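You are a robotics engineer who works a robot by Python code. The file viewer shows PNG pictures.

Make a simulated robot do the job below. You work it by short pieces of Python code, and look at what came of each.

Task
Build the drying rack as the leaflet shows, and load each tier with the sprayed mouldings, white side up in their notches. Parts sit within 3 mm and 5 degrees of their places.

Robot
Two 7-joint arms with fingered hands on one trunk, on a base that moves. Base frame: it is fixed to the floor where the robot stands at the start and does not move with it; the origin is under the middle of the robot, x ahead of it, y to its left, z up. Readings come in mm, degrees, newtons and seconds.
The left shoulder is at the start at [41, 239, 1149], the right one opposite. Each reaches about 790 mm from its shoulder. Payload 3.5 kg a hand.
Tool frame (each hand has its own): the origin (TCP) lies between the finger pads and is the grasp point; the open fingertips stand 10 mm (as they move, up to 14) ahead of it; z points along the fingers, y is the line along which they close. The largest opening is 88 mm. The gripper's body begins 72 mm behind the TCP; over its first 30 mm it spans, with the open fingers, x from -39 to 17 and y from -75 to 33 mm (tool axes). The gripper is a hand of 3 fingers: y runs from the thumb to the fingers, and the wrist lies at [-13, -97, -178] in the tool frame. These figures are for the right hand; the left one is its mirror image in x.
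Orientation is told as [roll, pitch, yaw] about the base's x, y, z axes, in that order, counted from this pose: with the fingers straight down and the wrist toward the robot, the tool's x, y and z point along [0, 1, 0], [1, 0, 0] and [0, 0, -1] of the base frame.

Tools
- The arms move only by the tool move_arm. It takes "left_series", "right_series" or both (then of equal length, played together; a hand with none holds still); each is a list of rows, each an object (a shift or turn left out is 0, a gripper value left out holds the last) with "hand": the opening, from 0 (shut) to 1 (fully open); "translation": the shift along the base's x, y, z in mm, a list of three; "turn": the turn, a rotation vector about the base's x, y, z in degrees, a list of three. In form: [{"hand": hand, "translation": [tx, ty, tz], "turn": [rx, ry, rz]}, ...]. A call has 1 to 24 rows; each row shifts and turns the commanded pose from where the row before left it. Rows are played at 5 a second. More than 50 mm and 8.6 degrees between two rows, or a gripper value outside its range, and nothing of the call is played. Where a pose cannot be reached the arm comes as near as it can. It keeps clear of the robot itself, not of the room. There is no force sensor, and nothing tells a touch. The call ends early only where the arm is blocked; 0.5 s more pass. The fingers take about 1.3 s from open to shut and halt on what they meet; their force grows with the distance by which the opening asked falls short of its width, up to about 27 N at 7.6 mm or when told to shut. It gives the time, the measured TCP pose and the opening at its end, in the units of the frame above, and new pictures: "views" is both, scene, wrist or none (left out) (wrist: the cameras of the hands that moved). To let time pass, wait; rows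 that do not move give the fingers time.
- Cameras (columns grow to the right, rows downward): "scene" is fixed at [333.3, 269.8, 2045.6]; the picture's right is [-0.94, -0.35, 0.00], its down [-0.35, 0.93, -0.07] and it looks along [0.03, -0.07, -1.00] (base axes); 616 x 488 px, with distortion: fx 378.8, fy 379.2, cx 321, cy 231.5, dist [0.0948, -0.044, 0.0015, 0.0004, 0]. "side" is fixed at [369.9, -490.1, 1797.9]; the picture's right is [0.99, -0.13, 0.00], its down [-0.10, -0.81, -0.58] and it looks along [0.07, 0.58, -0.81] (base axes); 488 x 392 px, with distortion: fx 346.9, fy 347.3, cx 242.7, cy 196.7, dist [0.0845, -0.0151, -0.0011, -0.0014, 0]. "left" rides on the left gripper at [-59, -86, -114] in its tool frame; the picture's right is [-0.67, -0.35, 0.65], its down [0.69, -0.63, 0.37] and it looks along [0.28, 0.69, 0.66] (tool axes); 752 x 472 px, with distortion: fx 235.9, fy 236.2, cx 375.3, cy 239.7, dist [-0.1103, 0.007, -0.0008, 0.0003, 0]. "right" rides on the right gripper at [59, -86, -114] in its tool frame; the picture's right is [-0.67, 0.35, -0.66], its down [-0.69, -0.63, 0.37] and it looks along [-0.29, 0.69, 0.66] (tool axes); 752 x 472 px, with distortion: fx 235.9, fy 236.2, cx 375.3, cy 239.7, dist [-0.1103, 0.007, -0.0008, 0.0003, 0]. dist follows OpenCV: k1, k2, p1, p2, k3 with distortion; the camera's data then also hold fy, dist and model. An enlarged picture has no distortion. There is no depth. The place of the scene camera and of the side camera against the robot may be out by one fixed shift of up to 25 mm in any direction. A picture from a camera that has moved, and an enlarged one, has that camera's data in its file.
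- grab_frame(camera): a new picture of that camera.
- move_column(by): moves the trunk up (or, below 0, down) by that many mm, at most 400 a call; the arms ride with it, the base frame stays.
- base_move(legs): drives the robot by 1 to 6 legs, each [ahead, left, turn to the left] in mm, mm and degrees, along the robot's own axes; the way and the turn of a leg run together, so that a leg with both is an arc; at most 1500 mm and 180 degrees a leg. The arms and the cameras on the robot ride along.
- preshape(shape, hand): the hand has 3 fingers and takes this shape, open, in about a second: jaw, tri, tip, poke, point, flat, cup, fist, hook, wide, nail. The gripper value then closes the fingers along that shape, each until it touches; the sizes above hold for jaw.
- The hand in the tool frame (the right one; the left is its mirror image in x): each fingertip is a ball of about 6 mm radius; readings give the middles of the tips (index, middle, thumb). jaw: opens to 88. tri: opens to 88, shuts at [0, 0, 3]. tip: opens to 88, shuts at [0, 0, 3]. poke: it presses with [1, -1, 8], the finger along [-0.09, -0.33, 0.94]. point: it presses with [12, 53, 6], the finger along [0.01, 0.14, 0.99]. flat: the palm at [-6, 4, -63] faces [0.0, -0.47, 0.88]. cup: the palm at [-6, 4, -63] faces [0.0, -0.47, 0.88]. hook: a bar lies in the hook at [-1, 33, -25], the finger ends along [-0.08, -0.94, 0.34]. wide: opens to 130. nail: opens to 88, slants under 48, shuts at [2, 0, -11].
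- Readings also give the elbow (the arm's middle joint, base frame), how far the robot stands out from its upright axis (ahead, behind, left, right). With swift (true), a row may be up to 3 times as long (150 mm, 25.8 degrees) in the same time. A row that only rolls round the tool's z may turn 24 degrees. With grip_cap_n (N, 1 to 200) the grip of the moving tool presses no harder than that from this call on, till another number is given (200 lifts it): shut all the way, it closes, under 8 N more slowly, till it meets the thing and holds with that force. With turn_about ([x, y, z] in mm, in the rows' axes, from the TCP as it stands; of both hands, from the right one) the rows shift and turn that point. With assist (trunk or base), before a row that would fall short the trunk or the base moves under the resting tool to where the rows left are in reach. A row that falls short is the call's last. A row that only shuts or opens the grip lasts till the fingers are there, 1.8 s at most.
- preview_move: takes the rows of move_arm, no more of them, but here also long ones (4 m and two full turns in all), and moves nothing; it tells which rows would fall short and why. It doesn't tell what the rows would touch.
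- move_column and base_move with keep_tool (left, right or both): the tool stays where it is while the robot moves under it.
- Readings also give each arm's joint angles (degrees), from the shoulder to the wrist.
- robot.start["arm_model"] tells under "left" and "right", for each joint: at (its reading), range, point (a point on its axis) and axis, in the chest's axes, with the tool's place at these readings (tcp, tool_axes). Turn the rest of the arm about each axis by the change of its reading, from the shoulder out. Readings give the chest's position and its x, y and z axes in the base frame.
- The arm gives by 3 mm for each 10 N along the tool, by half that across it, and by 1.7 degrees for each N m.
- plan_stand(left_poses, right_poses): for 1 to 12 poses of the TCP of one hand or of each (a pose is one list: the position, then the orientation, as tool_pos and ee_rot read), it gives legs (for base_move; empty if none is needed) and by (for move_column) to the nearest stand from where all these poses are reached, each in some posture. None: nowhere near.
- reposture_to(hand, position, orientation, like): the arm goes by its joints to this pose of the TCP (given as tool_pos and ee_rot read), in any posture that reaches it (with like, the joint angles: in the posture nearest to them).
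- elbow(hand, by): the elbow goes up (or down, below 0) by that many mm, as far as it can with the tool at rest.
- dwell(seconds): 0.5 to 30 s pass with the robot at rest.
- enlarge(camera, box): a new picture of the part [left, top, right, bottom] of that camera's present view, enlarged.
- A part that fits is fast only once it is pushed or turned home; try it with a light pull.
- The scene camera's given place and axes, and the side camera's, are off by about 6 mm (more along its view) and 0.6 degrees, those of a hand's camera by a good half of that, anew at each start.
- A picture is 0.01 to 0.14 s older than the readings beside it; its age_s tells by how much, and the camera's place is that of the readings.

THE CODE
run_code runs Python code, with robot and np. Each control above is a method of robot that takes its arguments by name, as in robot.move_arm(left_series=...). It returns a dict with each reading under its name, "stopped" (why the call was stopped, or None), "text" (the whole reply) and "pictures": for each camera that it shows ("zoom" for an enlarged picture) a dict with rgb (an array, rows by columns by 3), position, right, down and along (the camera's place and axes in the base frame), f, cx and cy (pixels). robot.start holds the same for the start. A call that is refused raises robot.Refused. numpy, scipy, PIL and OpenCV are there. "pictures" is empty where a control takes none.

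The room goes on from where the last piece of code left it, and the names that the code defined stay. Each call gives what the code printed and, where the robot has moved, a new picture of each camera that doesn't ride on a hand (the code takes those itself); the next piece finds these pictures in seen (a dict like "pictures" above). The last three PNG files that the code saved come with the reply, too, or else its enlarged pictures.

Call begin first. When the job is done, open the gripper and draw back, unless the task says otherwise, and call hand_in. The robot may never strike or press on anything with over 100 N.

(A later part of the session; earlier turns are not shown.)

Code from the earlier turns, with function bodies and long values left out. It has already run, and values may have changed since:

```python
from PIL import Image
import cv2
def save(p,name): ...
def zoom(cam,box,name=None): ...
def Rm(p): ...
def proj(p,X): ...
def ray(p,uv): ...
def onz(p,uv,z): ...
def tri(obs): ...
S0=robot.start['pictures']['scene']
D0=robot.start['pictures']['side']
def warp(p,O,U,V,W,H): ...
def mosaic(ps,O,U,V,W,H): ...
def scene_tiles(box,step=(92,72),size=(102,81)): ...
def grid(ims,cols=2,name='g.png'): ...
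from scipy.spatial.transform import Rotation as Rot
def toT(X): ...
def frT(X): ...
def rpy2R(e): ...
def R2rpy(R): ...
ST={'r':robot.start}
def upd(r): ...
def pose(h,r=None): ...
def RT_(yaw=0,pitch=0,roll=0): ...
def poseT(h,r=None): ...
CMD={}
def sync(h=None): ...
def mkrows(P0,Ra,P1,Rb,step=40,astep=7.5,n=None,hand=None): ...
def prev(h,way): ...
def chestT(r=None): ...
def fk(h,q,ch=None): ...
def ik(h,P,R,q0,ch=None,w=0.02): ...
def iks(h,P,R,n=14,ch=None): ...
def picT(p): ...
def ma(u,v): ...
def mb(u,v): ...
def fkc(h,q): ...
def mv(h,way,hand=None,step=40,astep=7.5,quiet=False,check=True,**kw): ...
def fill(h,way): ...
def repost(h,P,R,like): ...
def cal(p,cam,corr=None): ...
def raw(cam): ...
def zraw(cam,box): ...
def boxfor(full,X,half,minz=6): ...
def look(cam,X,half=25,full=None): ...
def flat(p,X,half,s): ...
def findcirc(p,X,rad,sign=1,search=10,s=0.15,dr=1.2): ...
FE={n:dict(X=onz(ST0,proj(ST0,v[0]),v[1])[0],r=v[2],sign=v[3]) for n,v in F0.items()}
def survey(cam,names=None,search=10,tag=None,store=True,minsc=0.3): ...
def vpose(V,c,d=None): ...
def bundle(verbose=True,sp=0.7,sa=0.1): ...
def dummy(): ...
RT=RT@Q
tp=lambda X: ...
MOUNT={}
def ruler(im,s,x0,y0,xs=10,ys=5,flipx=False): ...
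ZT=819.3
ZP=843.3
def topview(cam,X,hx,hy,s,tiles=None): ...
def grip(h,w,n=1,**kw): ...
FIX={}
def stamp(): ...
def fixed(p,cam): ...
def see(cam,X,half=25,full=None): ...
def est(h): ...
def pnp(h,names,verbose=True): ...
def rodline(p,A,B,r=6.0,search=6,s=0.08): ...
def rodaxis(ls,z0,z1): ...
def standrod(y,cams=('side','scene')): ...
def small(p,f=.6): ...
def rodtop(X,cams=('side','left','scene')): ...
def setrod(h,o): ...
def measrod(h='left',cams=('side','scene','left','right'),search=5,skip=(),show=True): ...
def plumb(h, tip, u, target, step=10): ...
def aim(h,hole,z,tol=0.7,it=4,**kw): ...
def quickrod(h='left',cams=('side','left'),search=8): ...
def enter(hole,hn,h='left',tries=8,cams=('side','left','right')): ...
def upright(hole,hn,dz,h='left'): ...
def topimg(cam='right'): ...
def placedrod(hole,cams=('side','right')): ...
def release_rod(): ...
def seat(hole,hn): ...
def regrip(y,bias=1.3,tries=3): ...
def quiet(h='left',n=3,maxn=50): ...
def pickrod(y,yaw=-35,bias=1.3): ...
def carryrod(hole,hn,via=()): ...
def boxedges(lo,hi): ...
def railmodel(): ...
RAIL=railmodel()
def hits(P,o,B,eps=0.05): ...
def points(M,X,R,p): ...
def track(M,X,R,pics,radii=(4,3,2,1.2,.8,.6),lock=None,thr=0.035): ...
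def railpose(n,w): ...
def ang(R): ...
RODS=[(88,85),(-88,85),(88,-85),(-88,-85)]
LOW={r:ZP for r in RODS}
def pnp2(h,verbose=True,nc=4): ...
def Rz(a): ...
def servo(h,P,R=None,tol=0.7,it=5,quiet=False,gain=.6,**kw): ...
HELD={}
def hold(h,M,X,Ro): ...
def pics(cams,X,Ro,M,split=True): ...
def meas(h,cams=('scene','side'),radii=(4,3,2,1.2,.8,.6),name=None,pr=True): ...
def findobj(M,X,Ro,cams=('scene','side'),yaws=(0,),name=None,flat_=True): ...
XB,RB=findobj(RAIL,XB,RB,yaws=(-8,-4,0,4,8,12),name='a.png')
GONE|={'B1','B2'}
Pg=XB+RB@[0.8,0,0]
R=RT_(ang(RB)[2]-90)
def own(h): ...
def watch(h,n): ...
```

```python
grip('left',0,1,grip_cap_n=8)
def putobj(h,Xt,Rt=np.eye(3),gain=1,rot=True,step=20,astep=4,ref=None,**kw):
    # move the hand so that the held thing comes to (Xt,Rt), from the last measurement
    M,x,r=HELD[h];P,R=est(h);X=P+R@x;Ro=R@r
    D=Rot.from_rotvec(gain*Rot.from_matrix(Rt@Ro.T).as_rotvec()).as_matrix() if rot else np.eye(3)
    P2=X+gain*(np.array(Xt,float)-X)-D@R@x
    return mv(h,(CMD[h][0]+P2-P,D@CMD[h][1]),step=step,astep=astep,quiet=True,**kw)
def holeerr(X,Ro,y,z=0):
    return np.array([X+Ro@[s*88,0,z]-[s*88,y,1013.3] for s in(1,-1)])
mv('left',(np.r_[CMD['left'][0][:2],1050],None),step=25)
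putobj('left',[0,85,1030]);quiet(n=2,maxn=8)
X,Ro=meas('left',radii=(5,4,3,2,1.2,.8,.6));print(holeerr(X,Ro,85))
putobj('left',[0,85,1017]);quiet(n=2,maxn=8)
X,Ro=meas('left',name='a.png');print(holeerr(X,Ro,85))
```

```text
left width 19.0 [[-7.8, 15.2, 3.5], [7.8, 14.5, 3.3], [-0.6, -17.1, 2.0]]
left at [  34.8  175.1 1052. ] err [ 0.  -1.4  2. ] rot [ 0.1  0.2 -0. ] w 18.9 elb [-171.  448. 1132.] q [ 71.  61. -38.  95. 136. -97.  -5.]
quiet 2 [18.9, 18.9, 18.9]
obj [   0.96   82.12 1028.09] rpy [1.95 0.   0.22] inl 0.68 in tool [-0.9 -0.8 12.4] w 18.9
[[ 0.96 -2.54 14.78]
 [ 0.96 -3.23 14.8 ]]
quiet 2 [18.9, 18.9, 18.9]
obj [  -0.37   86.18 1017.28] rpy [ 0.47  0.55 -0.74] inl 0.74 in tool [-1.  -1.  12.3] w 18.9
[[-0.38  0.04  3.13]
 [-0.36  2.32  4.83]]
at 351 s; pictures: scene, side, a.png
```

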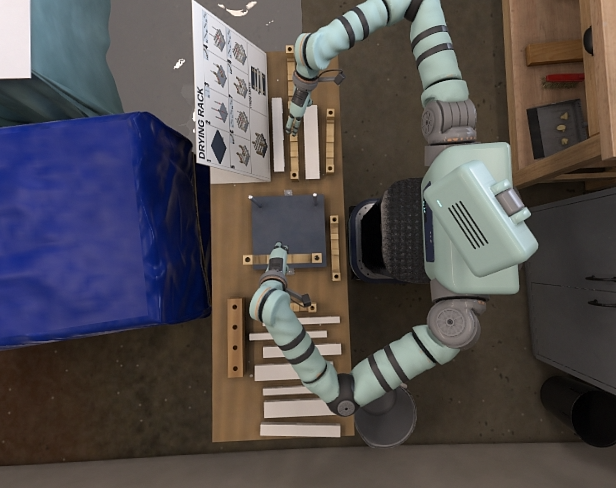

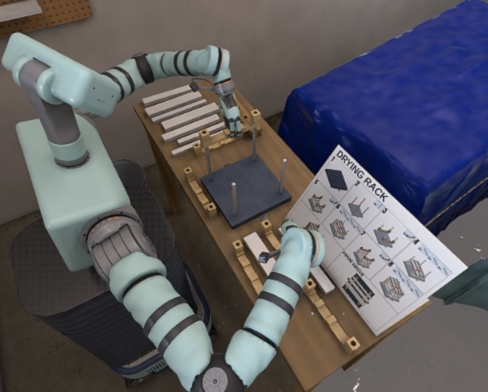

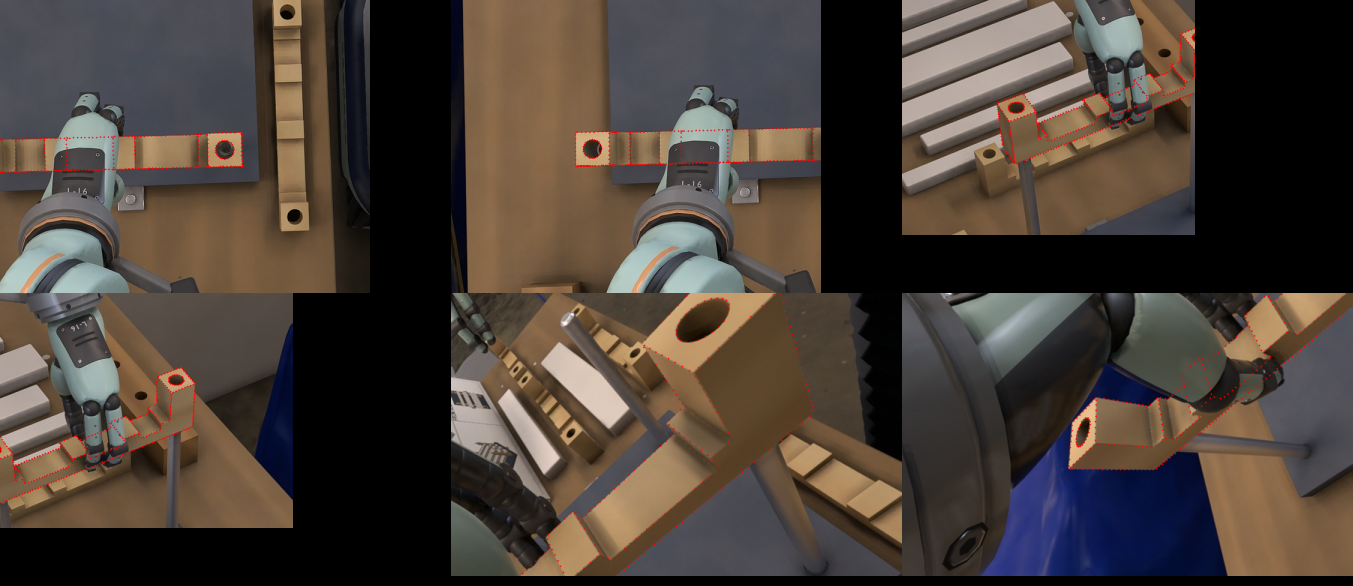

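```python
def thread(h,y,cams,tries=8):
    for k in range(tries):
        X,Ro=meas(h,cams,pr=False);e=holeerr(X,Ro,y);a=ang(Ro);d=np.hypot(e[:,0],e[:,1]).max();print(k,e.round(1).tolist(),a.round(1))
        if e[:,2].max()<-2.6 and d<1.3: print('on the rods');return True
        if e[:,2].min()<0.2 and (e[:,2].max()>-1.5 and (d>1.6 or abs(a[1])>1.6)):
            mv(h,(CMD[h][0]+[0,0,3-e[:,2].min()],None),step=5,quiet=True,check=False);continue
        if d<1.3 and abs(a[0])<1.2 and abs(a[1])<1 and X[2]<1019:
            mv(h,(CMD[h][0]+np.r_[-.5*e[:,:2].mean(0),1008.5-X[2]],None),step=4,quiet=True,check=False)
        else: putobj(h,[0,y,1016.5],gain=.75 if X[2]<1020 else 1,check=False)
    return False
ok=thread('left',85,('scene','side'))
X,Ro=meas('left',name='a.png')
```

```text
0 [[-0.4, 0.0, 3.1], [-0.4, 2.3, 4.9]] [ 0.5  0.6 -0.7]
1 [[0.9, -0.3, 2.9], [0.9, 0.4, 3.4]] [-0.1  0.1 -0.2]
2 [[0.5, 0.4, -5.2], [0.5, 0.6, -4.0]] [-0.1  0.4 -0. ]
on the rods
obj [   0.55   85.51 1008.71] rpy [-0.14  0.38 -0.03] inl 0.74 in tool [-0.9 -0.9 12.3] w 19.0
at 353 s; pictures: scene, side, a.png
```

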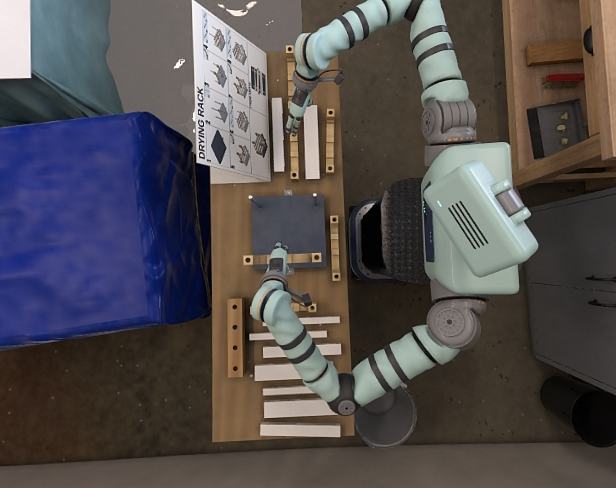

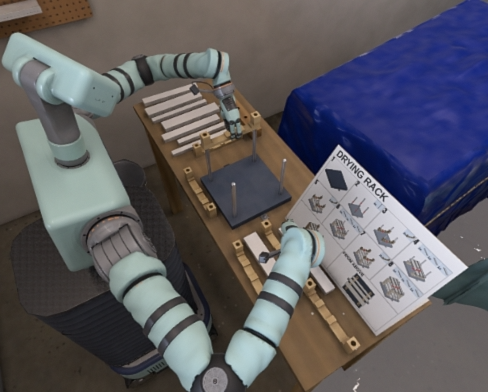

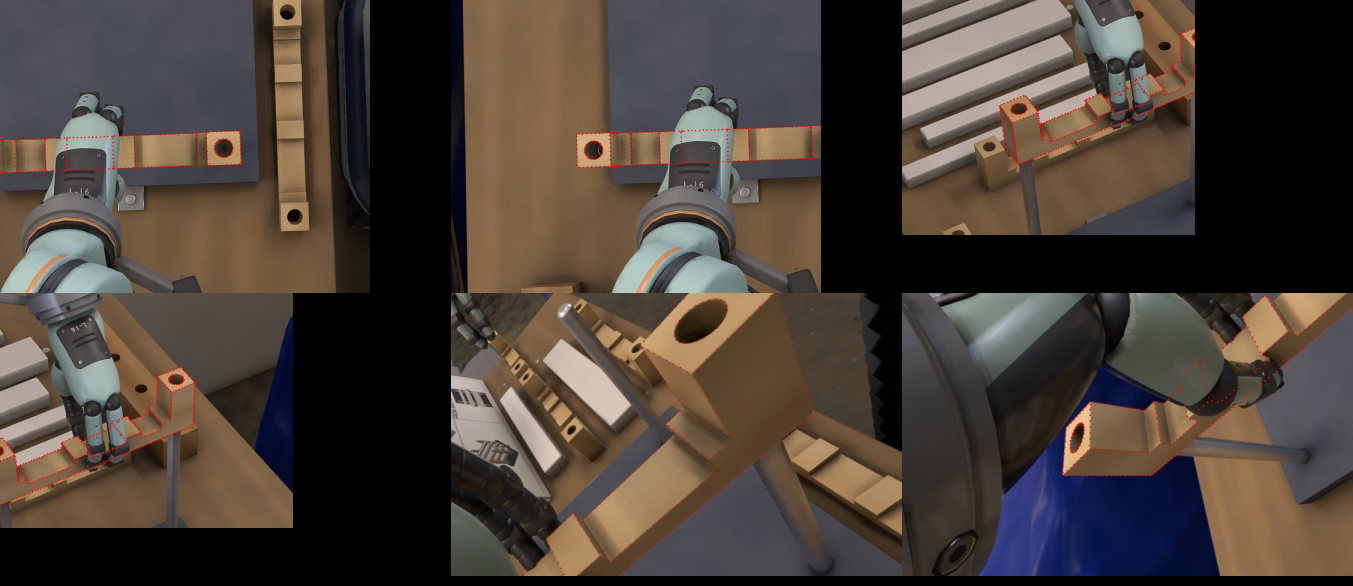

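```python
def slide(h,y,zend,cams,steps=(10,15,20,30,30,30,30,30)):
    M,x0,r0=HELD[h];x0=x0.copy();P,R=est(h);X=P+R@x0
    for s in steps:
        P,R=est(h);Xn=P+R@x0;e=np.array([0,y])-Xn[:2]
        dz=-min(s,X[2]-(zend+3))
        if dz>-1.5:break
        mv(h,(CMD[h][0]+np.r_[.5*e,dz],None),step=7,quiet=True)
        X,Ro=meas(h,cams);a=ang(Ro)
        if abs(a[1])>1.8 or abs(HELD[h][1][2]-x0[2])>2.5: print('CHECK');return False
    mv(h,(CMD[h][0]+[0,0,zend-1.2-X[2]],None),step=3,quiet=True);X,Ro=meas(h,cams,name='a.png');return True
slide('left',85,ZP,('scene','side'))
```

```text
obj [  0.64  85.31 998.15] rpy [-1.33 -1.31  0.07] inl 0.78 in tool [-0.6 -0.9 12.6] w 17.5
obj [  0.66  84.66 984.04] rpy [-1.3  -0.02  0.22] inl 0.75 in tool [-0.8 -0.9 12.6] w 17.5
obj [  0.32  84.38 962.79] rpy [-1.47  0.11  0.01] inl 0.74 in tool [-0.9 -0.7 12.6] w 18.3
obj [  0.34  84.3  934.17] rpy [-1.27  0.33  0.01] inl 0.72 in tool [-1.  -1.  12.3] w 18.6
obj [  0.68  85.84 903.46] rpy [-0.02 -1.01 -0.07] inl 0.72 in tool [-0.9 -0.4 12.9] w 18.7
obj [  0.58  84.49 873.51] rpy [-0.72  0.14 -0.01] inl 0.71 in tool [-1.  -0.7 12.7] w 18.6
obj [ -0.57  84.5  846.15] rpy [-1.11  0.01 -0.11] inl 0.79 in tool [-0.3 -1.  12.2] w 18.7
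obj [ -0.51  85.13 843.03] rpy [-0.2   0.02 -0.14] inl 0.69 in tool [-0.2 -0.7 12.5] w 18.7
at 361 s; pictures: scene, side, a.png
```

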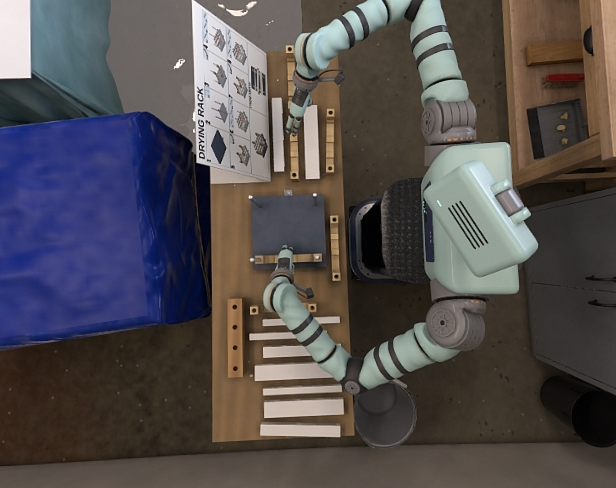

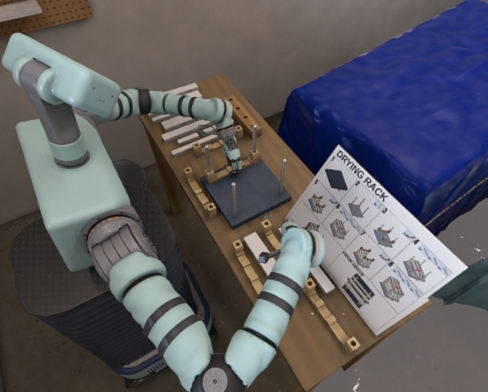

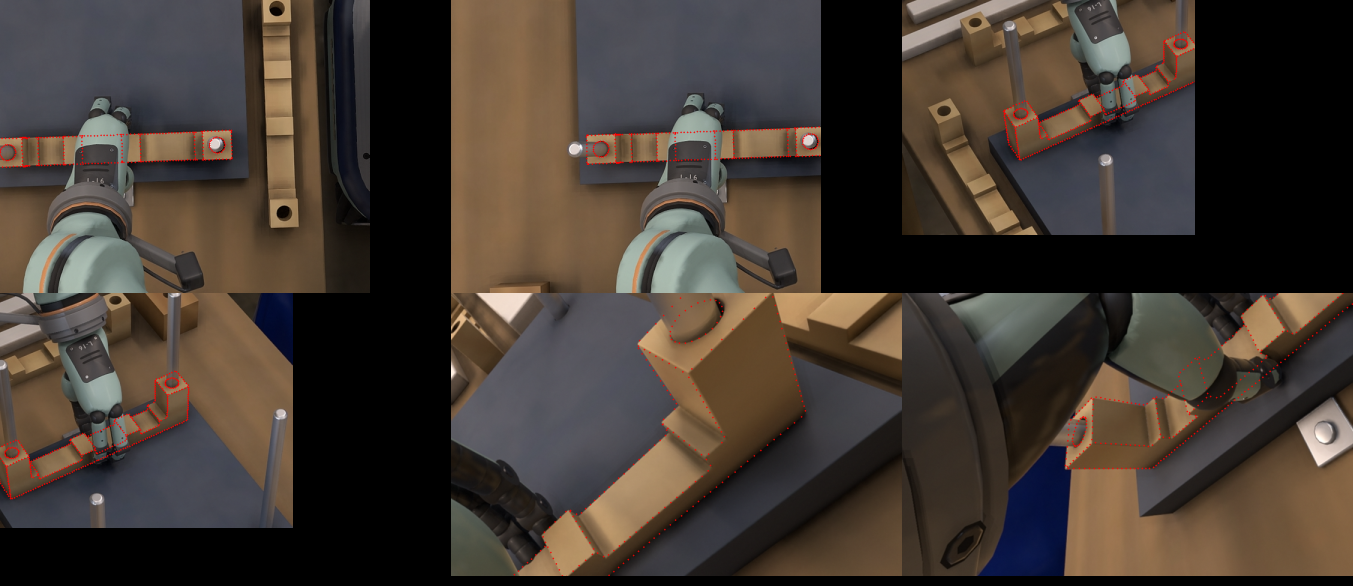

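```python
def letgo(h,w=40,z=1050):
    grip(h,w,3);mv(h,(np.r_[CMD[h][0][:2],z],None),step=25,quiet=True)
mv('left',(CMD['left'][0]+[0,0,0.8],None),quiet=True)
letgo('left');LOW[(88,85)]=LOW[(-88,85)]=ZP+50
X,Ro=findobj(RAIL,np.array([0,85,ZP]),np.eye(3),flat_=False)
mv('left',([110,-40,1050],RT_(-41.5)))
ims=[]
for w in (51,38,26):
    grip('left',w,3);P,R=est('left');p=see('right',P+[0,0,12],45);s=.2
    im,m=warp(p,P-R[:,1]*60-R[:,2]*50,R[:,1]*s,R[:,2]*s,600,330);ims.append(ruler(im,s,-60,50,10,5))
print(p['position']);grid(ims,2,'a.png')
```

```text
left width 36.9 [[-7.8, 25.7, 4.2], [7.1, 26.0, 4.8], [-0.2, -25.4, 2.7]]
found [ -0.6   85.03 843.28] rpy [ 0.4   0.05 -0.12] inl 0.76
left at [ 112.2  -43.7 1050. ] err [ 2.2 -3.7  0. ] rot [ 0.3  0.2 -0. ] w 36.9 elb [ -92.  275. 1166.] q [ 94.  30. -58.  77.  94. -84.  49.]
left width 51.6 [[-8.3, 31.3, 3.9], [7.4, 30.2, 4.2], [0.4, -32.0, 2.7]]
left width 36.5 [[-7.8, 24.6, 2.1], [7.4, 26.2, 3.8], [-0.3, -24.5, 3.3]]
left width 26.1 [[-7.2, 18.7, 3.0], [6.7, 19.7, 3.5], [0.7, -19.4, 2.7]]
[-146.99 -349.98 1088.13]
at 371 s; pictures: scene, side, a.png
```

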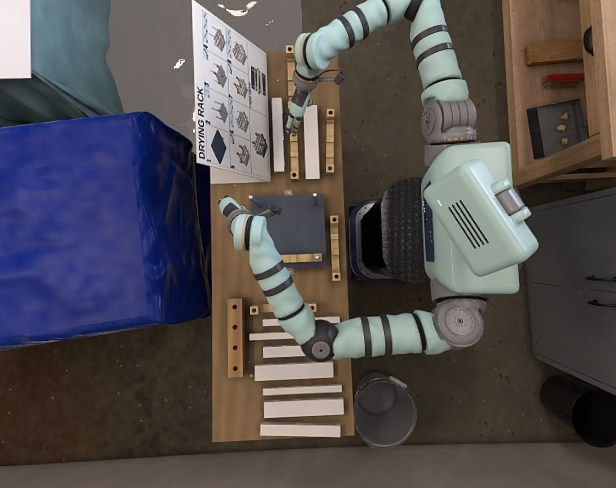

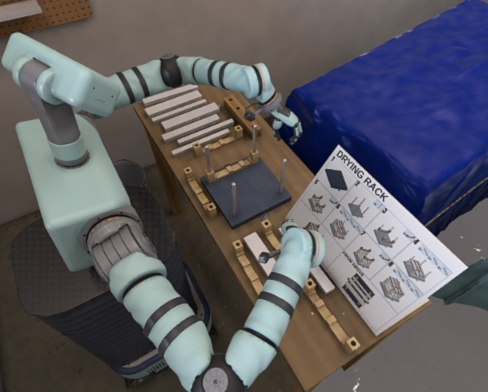

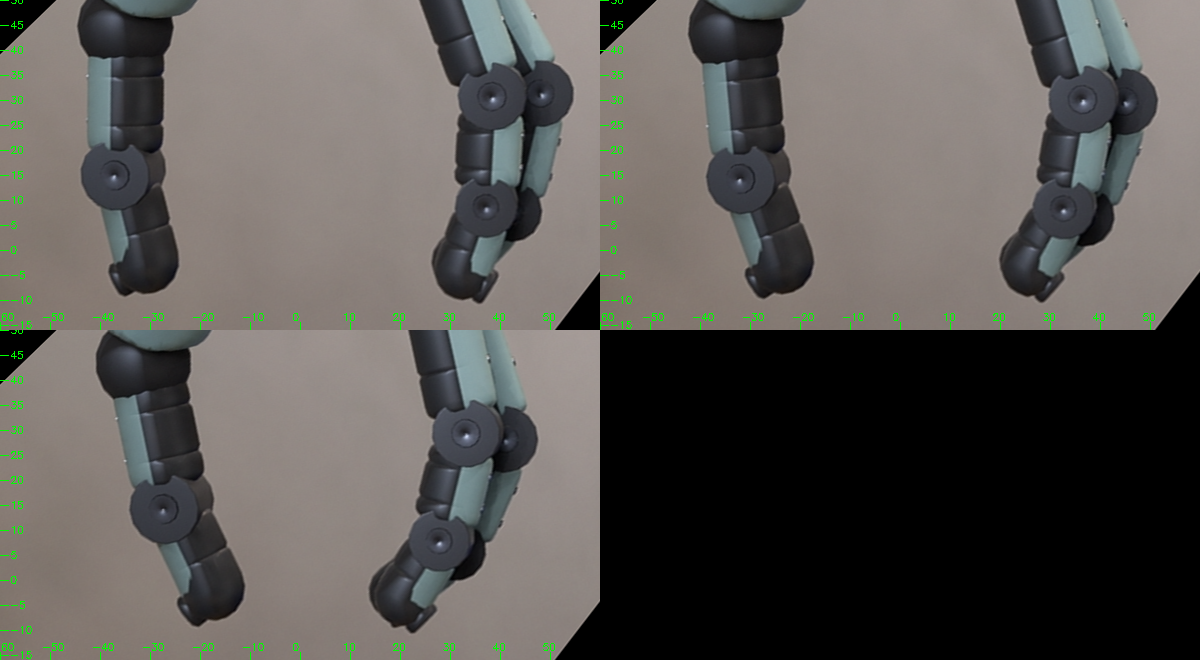

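```python
dummy()
Sc=cal(picT(S0),'scene');Dc=cal(picT(D0),'side')
LEAF=np.array([tri([(Sc,a),(Dc,b)])[0] for a,b in [((196,165),(337,145)),((193,0),(467,268)),((267,52),(377,335)),((271,181),(286,219))]]);print(LEAF.round())
print('table',onz(Sc,[(213,441),(355,436),(338,50),(267,52)],ZT).round())
lf=np.array([LEAF[0]*(1-a)*(1-b)+LEAF[1]*a*(1-b)+LEAF[2]*a*b+LEAF[3]*(1-a)*b for a in np.linspace(0,1,40) for b in np.linspace(0,1,30)])
OBS={'leaflet':lf};OBS.update({'rod%s'%(r,):np.array([[r[0],r[1],z] for z in np.linspace(ZP,1013,30)]) for r in RODS})
def clear(h,q=None,ch=None,pr=True):
    q=ST['r'][h+'_joint angles'] if q is None else q
    P,R,pts=fk(h,q,ch);sx=1 if h=='right' else -1;T=lambda v:P+R@(np.array(v,float)*[sx,1,1])
    caps=[('upper',pts[1],pts[3],58),('fore',pts[3],pts[4],55),('fore2',pts[4],pts[5],50),('wrist',pts[5],pts[6],50),('flange',pts[6],T([-11,-55,-120]),42),('cam',T([62,-90,-118]),T([20,-60,-120]),26),('palm',T([-8,-45,-110]),T([-4,15,-70]),24),('fing',T([-3,35,-60]),T([-3,42,-25]),20)]
    out=[]
    for n,a,b,r in caps:
        for k,O in OBS.items():
            t=np.clip((O-a)@(b-a)/((b-a)@(b-a)),0,1);out.append((float(np.linalg.norm(O-a-t[:,None]*(b-a),axis=1).min()-r-(6 if k[0]=='r' else 0)),n,k))
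    out.sort()
    if pr:print(h,'clear',[(round(o[0]),o[1],o[2]) for o in out[:2]])
    return out[0][0]
clear('left');clear('right')
for P in ([-144,-30,862],[-162,58,831]):
    q,e,m=ik('right',np.array(P,float),RT_(0),np.array([86,35,-66,125,95,-127,140.]));print(P,q.round(),e,m,fk('right',q)[2][3].round());clear('right',q)
    print(prev('right',[([-150,-200,1060],RT_(20)),([P[0],P[1],1060],RT_(0)),(P,RT_(0))])['text'][:300])
print(prev('left',[([-50,200,1060],RT_(-20)),([-144,146,1060],RT_(0)),([-144,146,862],RT_(0))])['text'][:300])
```

```text
[[ 208. -160. 1078.]
 [ 204. -584. 1083.]
 [  51. -584.  837.]
 [  55. -168.  822.]]
table [[ 247.  620.  819.]
 [-181.  625.  819.]
 [-180. -591.  819.]
 [  52. -593.  819.]]
left clear [(61, 'fing', 'rod(88, -85)'), (84, 'fing', 'leaflet')]
right clear [(149, 'fing', 'leaflet'), (176, 'fing', 'rod(-88, -85)')]
[-144, -30, 862] [  74.   33.  -86.  137.   81. -136.  165.] 0.003790932232149113 6.7780562947179135 [-126. -306. 1051.]
right clear [(28, 'fing', 'rod(-88, -85)'), (35, 'palm', 'rod(-88, -85)')]
right hand would fall short: row 1, 2, 3 (row 1: joint 4 at its end (1 is at the shoulder); short by 31.0 mm and 7.0 degrees; another posture of the arm reaches the last pose; with assist the robot looks for a place from which the rows are in reach)
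right fingertips at the last pose, as now bent (ba
[-162, 58, 831] [  75.   14.  -89.  121.   83. -139.  171.] 0.00426727492256289 1.1866353487764627 [-125. -208. 1028.]
right clear [(12, 'fore', 'rod(-88, -85)'), (17, 'fore2', 'rod(-88, -85)')]
right hand would fall short: row 1, 2, 3 (row 1: joint 4 at its end (1 is at the shoulder); short by 31.0 mm and 7.0 degrees; another posture of the arm reaches the last pose; with assist the robot looks for a place from which the rows are in reach)
right fingertips at the last pose, as now bent (ba
left hand would fall short: row 2, 3 (row 2: joint 4 at its end (1 is at the shoulder); short by 66.0 mm and 12.0 degrees; the last pose is in reach with the trunk moved by 50.0 mm; with assist the robot looks for a place from which the rows are in reach)
left fingertips at the last pose, as now ben
at 371 s; pictures: scene, side, z.png
```

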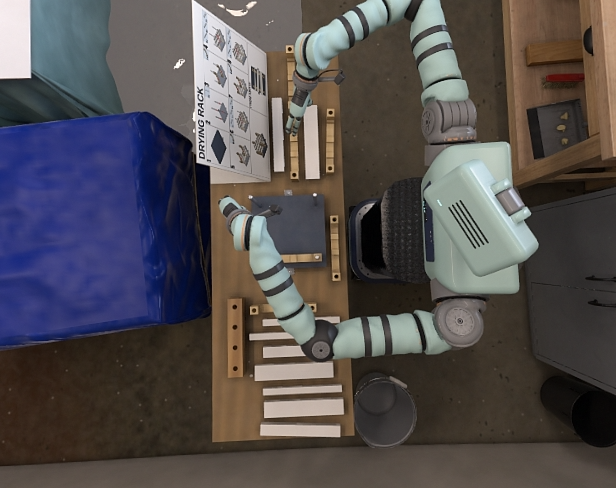

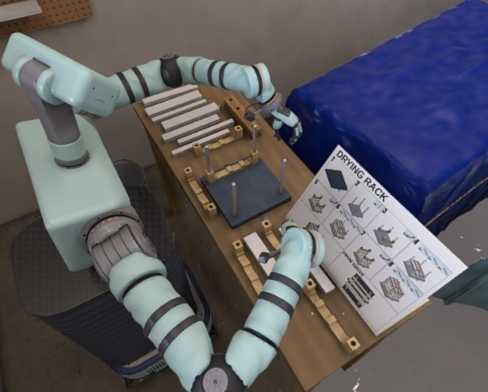

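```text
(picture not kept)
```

```python
a=cal(zraw('scene',[400,0,616,230]),'scene');b=cal(zraw('side',[0,150,300,392]),'side');BK=a
grid([a,b],2,'a.png');print(ST['r']['stands out'],ST['r']['trunk travel left (down, up)'],toT(np.r_[ST['r']['robot x, y, heading'][:2],0]))
```

```text
[633.0, 258.0, 332.0, 603.0] [-225.0, 230.0] [-472.43   15.75    0.  ]
at 371 s; pictures: a.png
```

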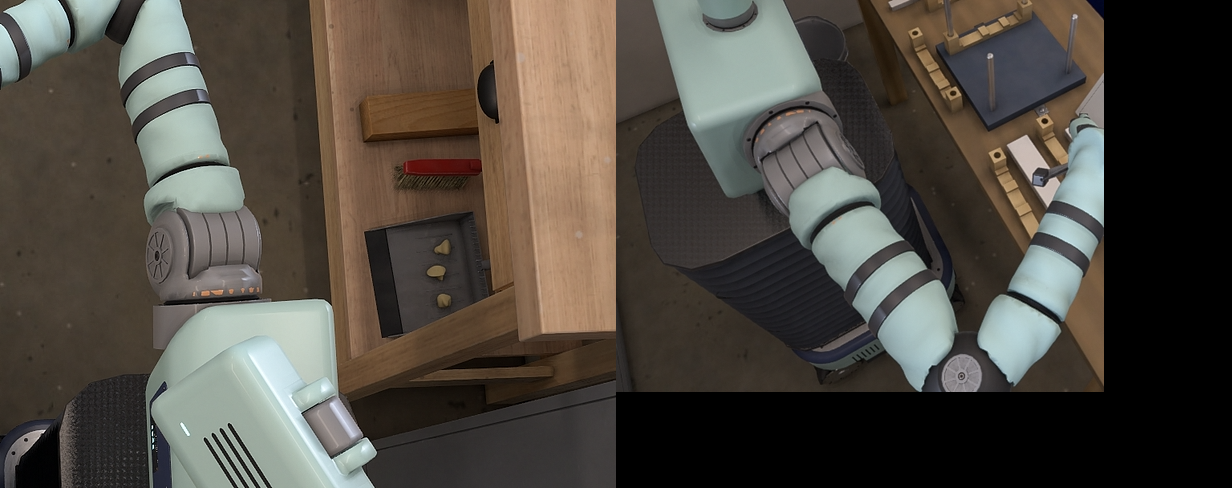

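```python
dummy()
print(onz(BK,[(330,250),(312,20)],150).round(),onz(BK,[(510,250),(492,20)],850).round())
c0,A0=chestT();b0=toT(np.r_[ST['r']['robot x, y, heading'][:2],0])
QA={'right':np.array([70,45,-50,115,90,-105,80.]),'left':np.array([70,45,-50,115,90,-105,80.])}
def evalstand(bx,by,dz,poses):
    ch=(c0+[bx-b0[0],by-b0[1],dz],A0);o=[]
    for h,P,y in poses:
        q0=QA[h].copy();q0[6]=110-abs(y)*1.3
        q,e,m=ik(h,np.array(P,float),RT_(y),q0,ch);o.append('%s/%d'%('X' if e>1 else round(m),clear(h,q,ch,False)))
    print(bx,by,dz,o)
poses=[('right',[-144,-30,862],0),('right',[-162,58,831],0),('right',[-162,58,1050],0),('right',[0,-85,1040],90),('right',[0,-85,855],90),('left',[-144,146,862],0),('left',[-144,146,1000],0),('right',[-81,-285,835],0),('right',[-81,-285,1050],0),('right',[23,-315,835],0),('right',[-45,0,870],0),('right',[56,0,870],0),('left',[56,0,870],0),('left',[56,0,1060],0),('left',[-35,281,835],-90),('left',[-35,424,835],-90)]
for bx in(-520,-560,-600):
    for by,dz in((0,0),(100,0),(0,60)): evalstand(bx,by,dz,poses)
```

```text
[[-1061.  -575.   150.]
 [-1060. -1137.   150.]] [[-968. -318.  850.]
 [-973. -671.  850.]]
-520 0 0 ['16/27', '24/17', '22/49', '35/82', '52/42', '2/39', 'X/36', '17/79', '12/188', '41/-11', '37/6', '46/-20', '49/-19', '47/83', '36/137', '30/276']
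-520 100 0 ['5/27', '15/17', '7/49', '26/82', '41/42', '11/39', '5/40', '26/79', '22/188', '50/-11', '25/14', '49/-22', '35/-3', '39/83', '42/137', '34/276']
-520 0 60 ['23/27', '32/17', '17/49', '43/82', '55/42', '9/39', 'X/37', '24/79', '10/188', '48/-11', '43/14', '42/-18', '45/-19', '54/83', '37/137', '36/276']
-560 0 0 ['23/27', '35/17', '26/49', '35/82', '50/42', '9/39', '3/40', '25/79', '20/188', '51/-11', '46/15', '42/-22', '47/-20', '50/83', '35/137', '35/276']
-560 100 0 ['12/27', '21/17', '14/49', '28/82', '39/42', '18/39', '12/40', '33/79', '29/188', '61/-11', '34/19', '58/-23', '31/-5', '31/83', '41/137', '35/276']
-560 0 60 ['29/27', '34/17', '24/49', '42/82', '51/42', '16/39', '4/40', '32/79', '19/188', '58/-11', '44/19', '39/-15', '42/-16', '53/83', '39/137', '29/276']
-600 0 0 ['30/27', '37/17', '34/49', '39/82', '47/42', '17/39', '12/40', '34/79', '29/188', '63/-11', '47/19', '39/-15', '43/-16', '49/83', '40/137', 'X/274']
-600 100 0 ['20/27', '28/17', '21/49', '28/82', '38/42', '25/39', '20/40', '41/79', '37/188', '69/-11', '44/19', '54/-18', '21/-2', '24/83', '39/137', '39/276']
-600 0 60 ['36/27', '34/17', '32/49', '42/82', '37/42', '23/39', '12/40', '40/79', '28/188', '70/-11', '43/19', '34/-6', '38/-7', '49/83', '46/137', 'X/269']
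at 371 s; pictures: z.png
```

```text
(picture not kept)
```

```python
dummy()
mv('left',[([110,-40,1075],None),([20,260,1075],RT_(-40))])
def baseT(): 
    x,y,hd=ST['r']['robot x, y, heading'];return toT([x,y,0])[:2],hd-np.degrees(np.arctan2(RT[1,0],RT[0,0]))
def drive(x,y,**kw):
    b,hd=baseT();d=Rz(-hd)@np.r_[np.array([x,y])-b,0]
    r=upd(robot.base_move(legs=[[float(d[0]),float(d[1]),float(-hd)]],**kw));sync()
    print('base',baseT(),{h:CMD[h][0].round() for h in CMD},r['stands out']);return r
drive(-560,15)
r=upd(robot.move_column(by=40));sync();print(chestT(),CMD['left'][0],CMD['right'][0])
```

```text
left at [  23.2  256.2 1074.1] err [ 3.2 -3.8 -0.9] rot [ 0.2 -0.1  0.2] w 26.0 elb [-252.  515. 1177.] q [ 67.  83. -38. 113. 117. -80.  32.]
base (array([-559.26,   11.79]), np.float64(-0.20365504859502082)) {'left': array([ -66.,  258., 1076.]), 'right': array([-143., -309.,  981.])} [539.0, 249.0, 569.0, 602.0]
(array([-554.83,   13.3 , 1188.5 ]), array([[ 0.99,  0.  ,  0.1 ],
       [-0.  ,  1.  , -0.  ],
       [-0.1 ,  0.  ,  0.99]])) [ -65.17  257.07 1113.2 ] [-141.47 -309.11 1020.3 ]
at 377 s; pictures: scene, side, z.png
```

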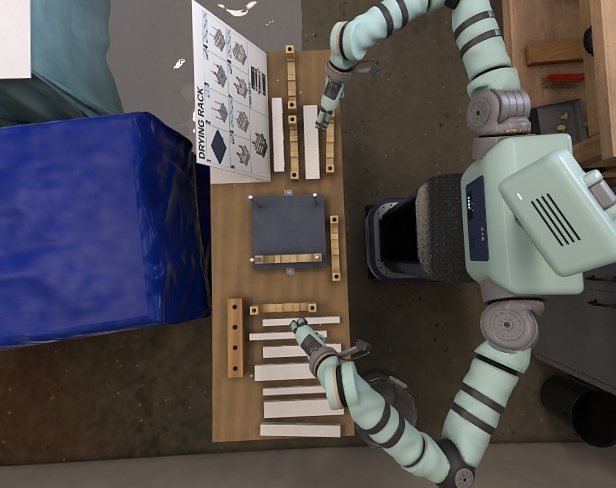

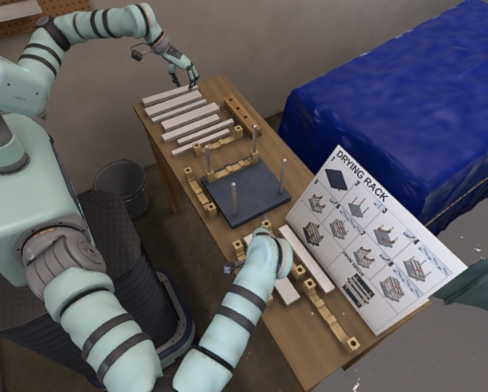

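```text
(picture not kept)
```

```python
dummy()
upd(robot.preshape(shape='tri',hand='right'));grip('right',42,2)
XC,RC=railpose('C2','C1');GONE|={'C1','C2'}
def dragend(h,X,dx):
    mv(h,[(np.r_[X[:2],1000],RT_(0))],quiet=True);clear(h)
    mv(h,(np.r_[X[:2],900],RT_(0)),quiet=True);servo(h,np.r_[X[:2],900],tol=1.2,it=3);clear(h)
    mv(h,(CMD[h][0]+[0,0,-39],None),step=12,quiet=True);servo(h,np.r_[X[:2],861],tol=1.2,it=3);clear(h)
    grip(h,30,2);grip(h,0,5,grip_cap_n=8)
    mv(h,[(CMD[h][0]+[0,0,2],None),(CMD[h][0]+[dx,0,2],None),(CMD[h][0]+[dx,0,0],None)],step=4)
    grip(h,40,3);mv(h,(CMD[h][0]+[0,0,60],None),step=20,quiet=True)
dragend('right',FE['C2']['X'],-19)
mv('right',([-165,-200,950],RT_(10)),quiet=True)
XC,RC=findobj(RAIL,XC+[-10,0,0],RC,yaws=(-8,-6,-3,0),name='a.png')
```

```text
right width 40.8 [[6.9, 27.0, 4.4], [-6.5, 26.1, 4.5], [0.0, -26.7, 2.4]]
right clear [(31, 'fing', 'rod(-88, -85)'), (61, 'palm', 'rod(-88, -85)')]
servo right [-145.2  -29.5  900.6] err [-0.8  0.9  0.6] cmd- [-1.4  0.  -3.5] rot [-0.43 -0.12 -0.14] n 2
right clear [(27, 'fing', 'rod(-88, -85)'), (37, 'palm', 'rod(-88, -85)')]
servo right [-145.4  -30.6  860.3] err [-1.1 -0.3 -0.7] cmd- [-0.5 -0.1 -2.2] rot [-0.45 -0.01 -0.09] n 1
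right clear [(27, 'fing', 'rod(-88, -85)'), (36, 'palm', 'rod(-88, -85)')]
right width 30.0 [[7.4, 19.7, 3.0], [-7.6, 21.0, 3.2], [0.5, -23.2, 2.6]]
right width 19.1 [[7.6, 15.7, 4.1], [-6.9, 15.1, 4.5], [-0.1, -17.2, 1.4]]
right at [-162.2  -32.6  861.6] err [ 1.6 -2.1  2.8] rot [-0.4 -0.1 -0.2] w 19.0 elb [-259. -330. 1056.] q [  60.   35.  -77.  122.   60. -116.  133.]
right width 37.1 [[6.8, 26.3, 4.2], [-6.4, 25.2, 4.6], [-0.8, -26.0, 3.4]]
found [-160.76   56.07  819.14] rpy [ -0.11  -0.09 -92.62] inl 0.78
at 396 s; pictures: scene, side, z.png, a.png
```

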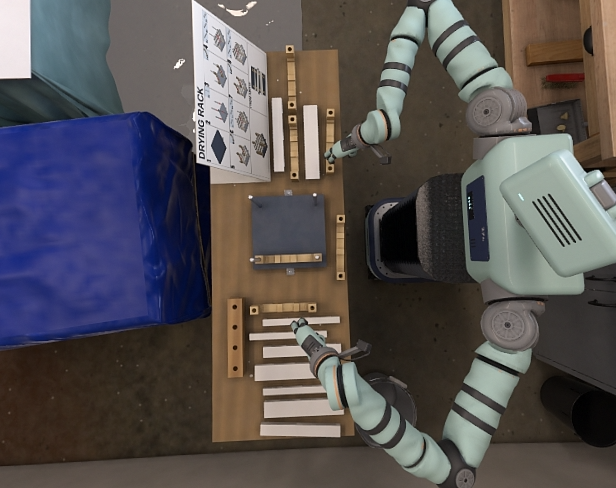

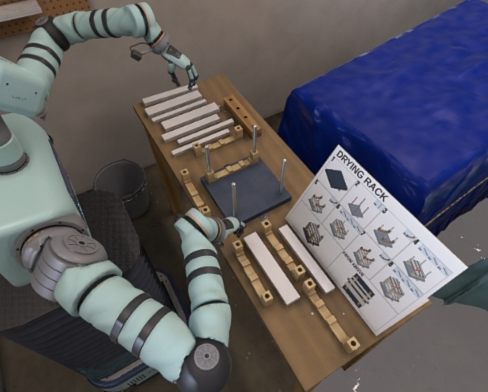

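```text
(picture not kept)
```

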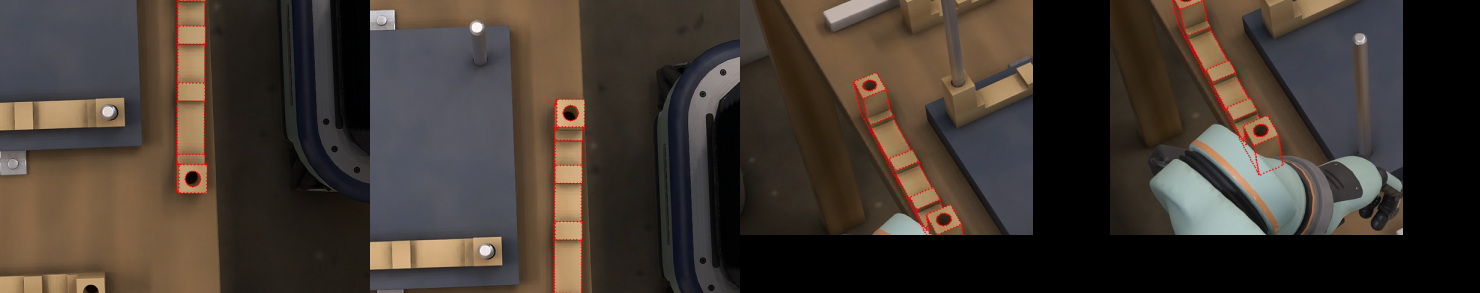

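```python
def pickrail(h,X,Ro,yaw,w=40,back=0,zh=915):
    Pg=X+Ro@[0.8,0,0];Pg[2]=ZT+11.5;R=RT_(yaw);Pg=Pg-R[:,1]*back
    grip(h,w,2)
    mv(h,(np.r_[Pg[:2],max(zh,CMD[h][0][2])],R),quiet=True);clear(h)
    mv(h,(np.r_[Pg[:2],865],R),step=25,quiet=True);servo(h,np.r_[Pg[:2],862],R,tol=1.0,it=4);clear(h)
    P=est(h)[0];mv(h,(CMD[h][0]+[0,0,Pg[2]+1.5-P[2]],None),step=10,quiet=True);servo(h,Pg,R,tol=.9,it=5);clear(h)
    if w>35: grip(h,30,2)
    grip(h,0,5,grip_cap_n=8);hold(h,RAIL,X,Ro)
    mv(h,(CMD[h][0]+[0,0,14],None),step=7,quiet=True)
mv('right',([-170,-100,925],RT_(0)),quiet=True);clear('right')
pickrail('right',XC,RC,ang(RC)[2]+90,w=34,back=1.5)
X,Ro=meas('right',name='a.png')
```

```text
right clear [(21, 'fing', 'rod(-88, -85)'), (43, 'palm', 'rod(-88, -85)')]
right width 33.5 [[6.7, 23.1, 4.5], [-6.7, 23.0, 3.3], [-0.1, -25.0, 2.8]]
right clear [(22, 'fing', 'rod(-88, 85)'), (41, 'palm', 'rod(-88, 85)')]
servo right [-162.3   56.   862.6] err [0.  0.7 0.6] cmd- [ 1.3 -0.1  1.1] rot [-0.52 -0.14 -0.21] n 2
right clear [(23, 'fing', 'rod(-88, 85)'), (40, 'palm', 'rod(-88, 85)')]
servo right [-163.1   55.4  831.4] err [-0.8  0.1  0.6] cmd- [ 1.6  0.1 -0.1] rot [-0.52 -0.16 -0.19] n 2
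right clear [(22, 'fing', 'rod(-88, 85)'), (40, 'palm', 'rod(-88, 85)')]
right width 18.0 [[7.0, 14.1, 4.7], [-8.1, 14.8, 3.2], [-0.4, -17.1, 3.4]]
obj [-163.41   56.09  834.54] rpy [ -0.01  -0.11 -92.55] inl 0.57 in tool [ 0.4 -0.9 12.5] w 17.9
at 407 s; pictures: scene, side, a.png
```

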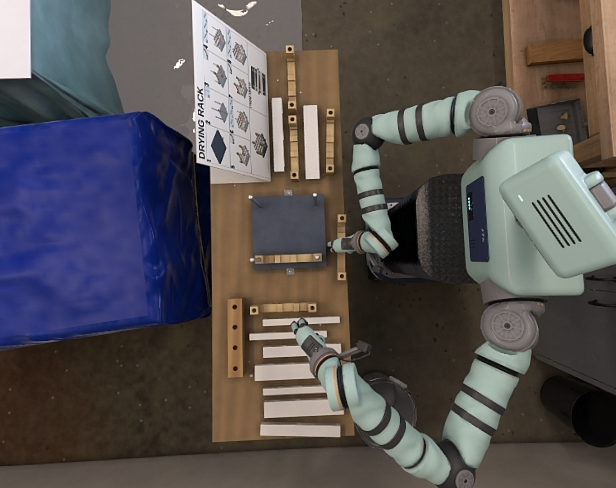

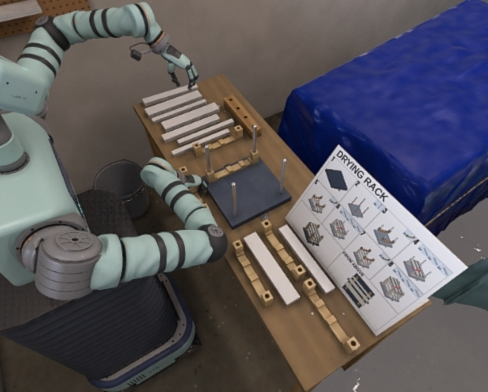

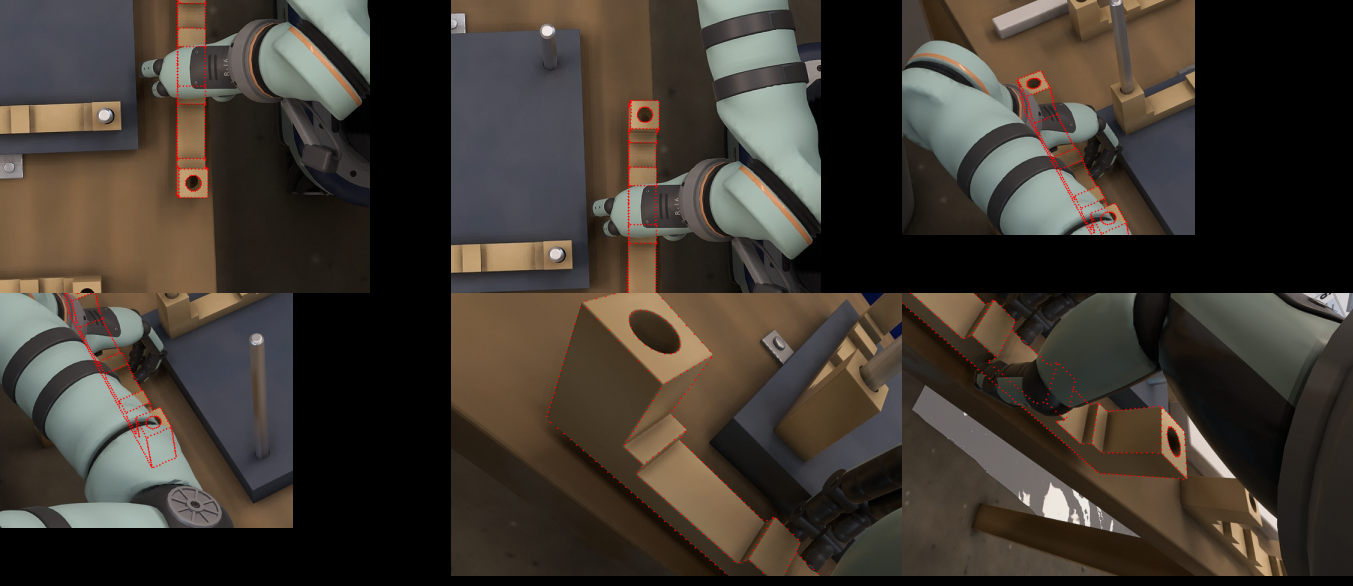

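```python
mv('left',([0,230,1060],RT_(-55)),quiet=True)
mv('right',(np.r_[CMD['right'][0][:2],1060],None),step=25,quiet=True);clear('right')
putobj('right',[0,-85,1040],step=20,astep=5);clear('right');quiet('right',n=2,maxn=8)
CR=('scene','side','left')
X,Ro=meas('right',CR,radii=(6,5,4,3,2,1.2,.8,.6),name='a.png');print(holeerr(X,Ro,-85))
```

```text
right clear [(64, 'fing', 'rod(-88, 85)'), (109, 'palm', 'rod(-88, 85)')]
right clear [(93, 'fing', 'rod(88, -85)'), (95, 'fing', 'rod(-88, -85)')]
quiet 2 [16.9, 16.9, 16.9]
obj [  -1.47  -81.92 1040.95] rpy [-0.66  0.93  1.09] inl 0.66 in tool [ 0.8 -1.2 12.5] w 16.9
[[-1.5   4.75 26.22]
 [-1.45  1.4  29.08]]
at 417 s; pictures: scene, side, a.png
```

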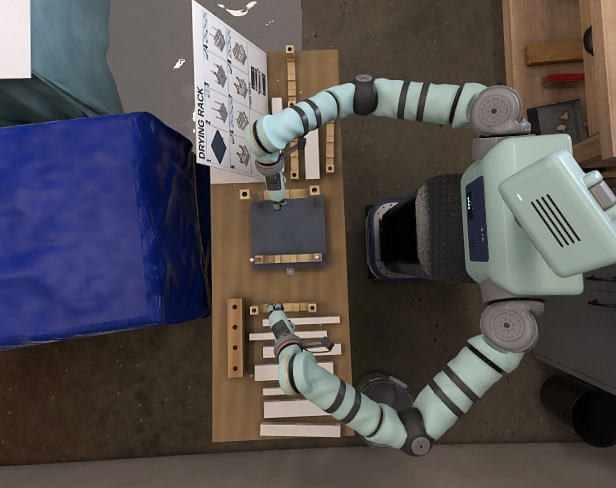

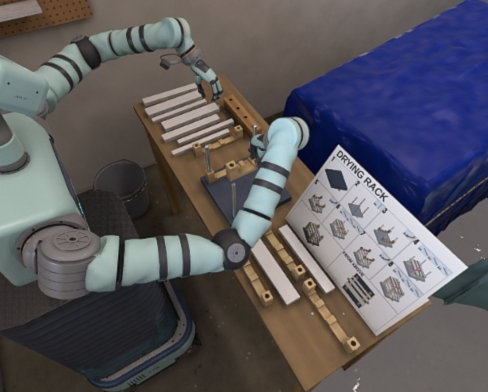

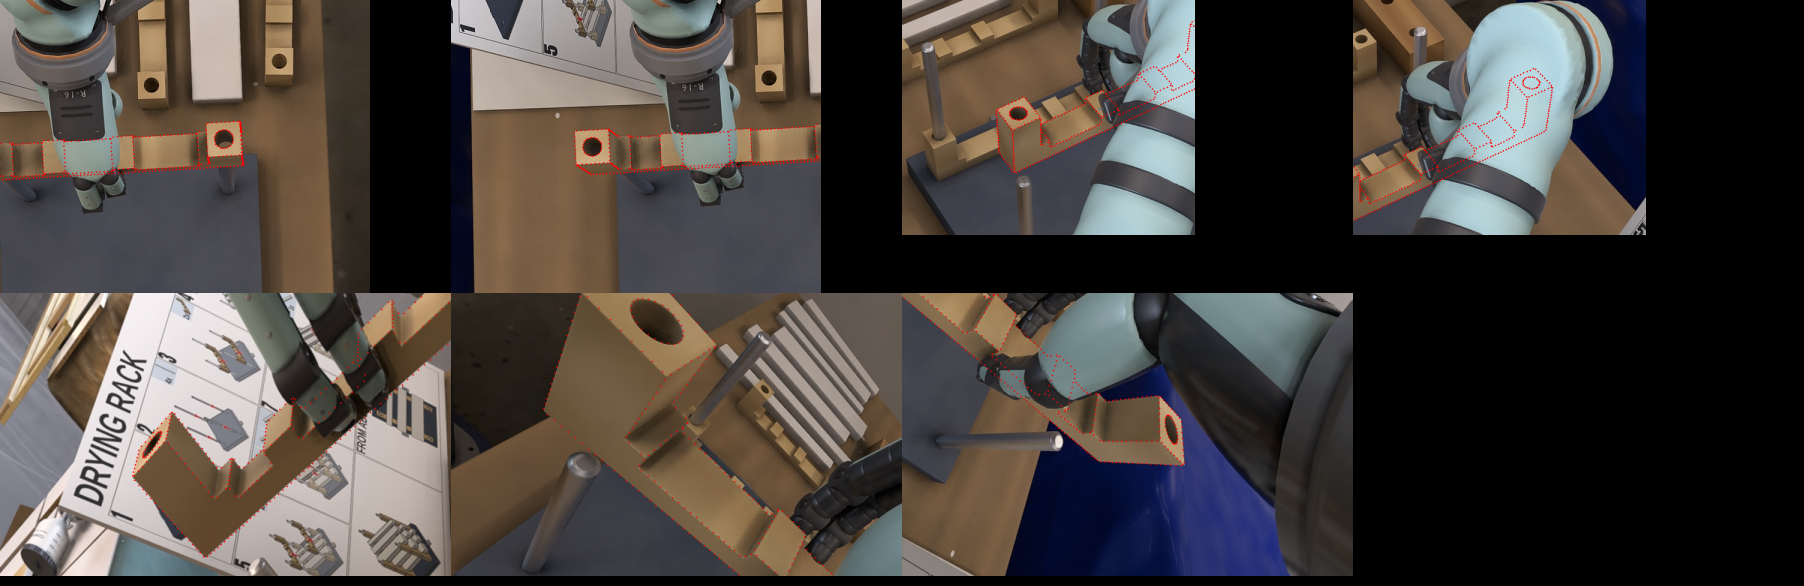

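```python
def grid(ims,cols=2,name='g.png',maxw=1200):
    ims=[i['rgb'] if isinstance(i,dict) else i for i in ims]
    h=max(i.shape[0] for i in ims);w=max(i.shape[1] for i in ims);cols=min(cols,len(ims))
    rows=(len(ims)+cols-1)//cols
    out=np.zeros((rows*h,cols*w,3),np.uint8)
    for k,i in enumerate(ims): out[(k//cols)*h:(k//cols)*h+i.shape[0],(k%cols)*w:(k%cols)*w+i.shape[1]]=i
    if out.shape[1]>maxw: f=maxw/out.shape[1];out=cv2.resize(out,None,fx=f,fy=f,interpolation=cv2.INTER_AREA)
    Image.fromarray(out).save(name)
dummy()
CR=('scene','left')
ok=thread('right',-85,CR)
```

```text
0 [[-1.5, 4.7, 26.3], [-1.4, 1.3, 29.0]] [-0.7  0.9  1.1]
1 [[1.4, 1.0, 1.9], [1.4, 0.4, 1.2]] [-0.1 -0.2  0.2]
2 [[0.3, 0.2, 3.4], [0.3, -0.5, 2.5]] [-0.1 -0.3  0.2]
3 [[0.8, 0.3, -1.3], [0.8, -0.3, -6.5]] [-0.  -1.7  0.2]
4 [[0.5, -2.1, 4.7], [0.6, 0.3, 4.1]] [ 0.  -0.2 -0.8]
5 [[-0.5, -0.4, 4.0], [-0.5, 0.3, 3.4]] [-0.  -0.2 -0.2]
6 [[-0.3, -0.3, -3.1], [-0.3, 0.3, -3.7]] [-0.  -0.2 -0.2]
on the rods
at 422 s; pictures: scene, side, z.png
```

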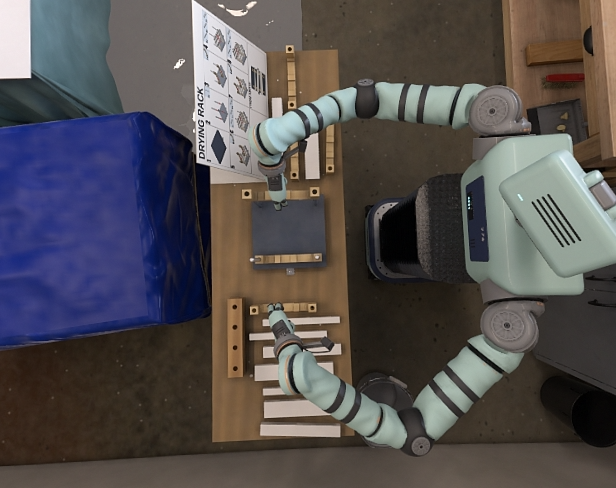

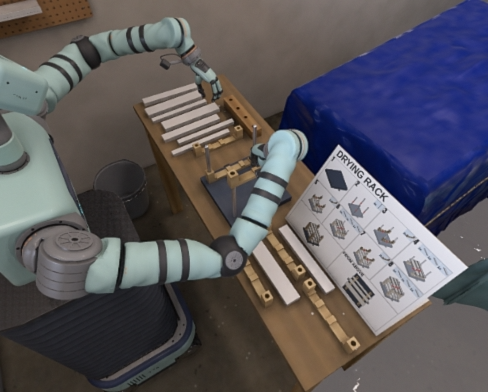

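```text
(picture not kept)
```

```python
ok=slide('right',-85,ZP,CR);clear('right')
```

```text
obj [ -0.51 -84.9  998.56] rpy [-0.   -1.12 -0.27] inl 0.76 in tool [ 0.7 -1.4 12.6] w 16.9
obj [  0.27 -84.29 985.08] rpy [ 0.12 -2.45 -0.11] inl 0.75 in tool [-0.1 -1.5 12.5] w 16.9
CHECK
right clear [(70, 'fing', 'rod(88, -85)'), (74, 'palm', 'rod(88, -85)')]
at 424 s; pictures: scene, side, 2851_zoom.png, 2853_zoom.png, 2854_zoom.png
```

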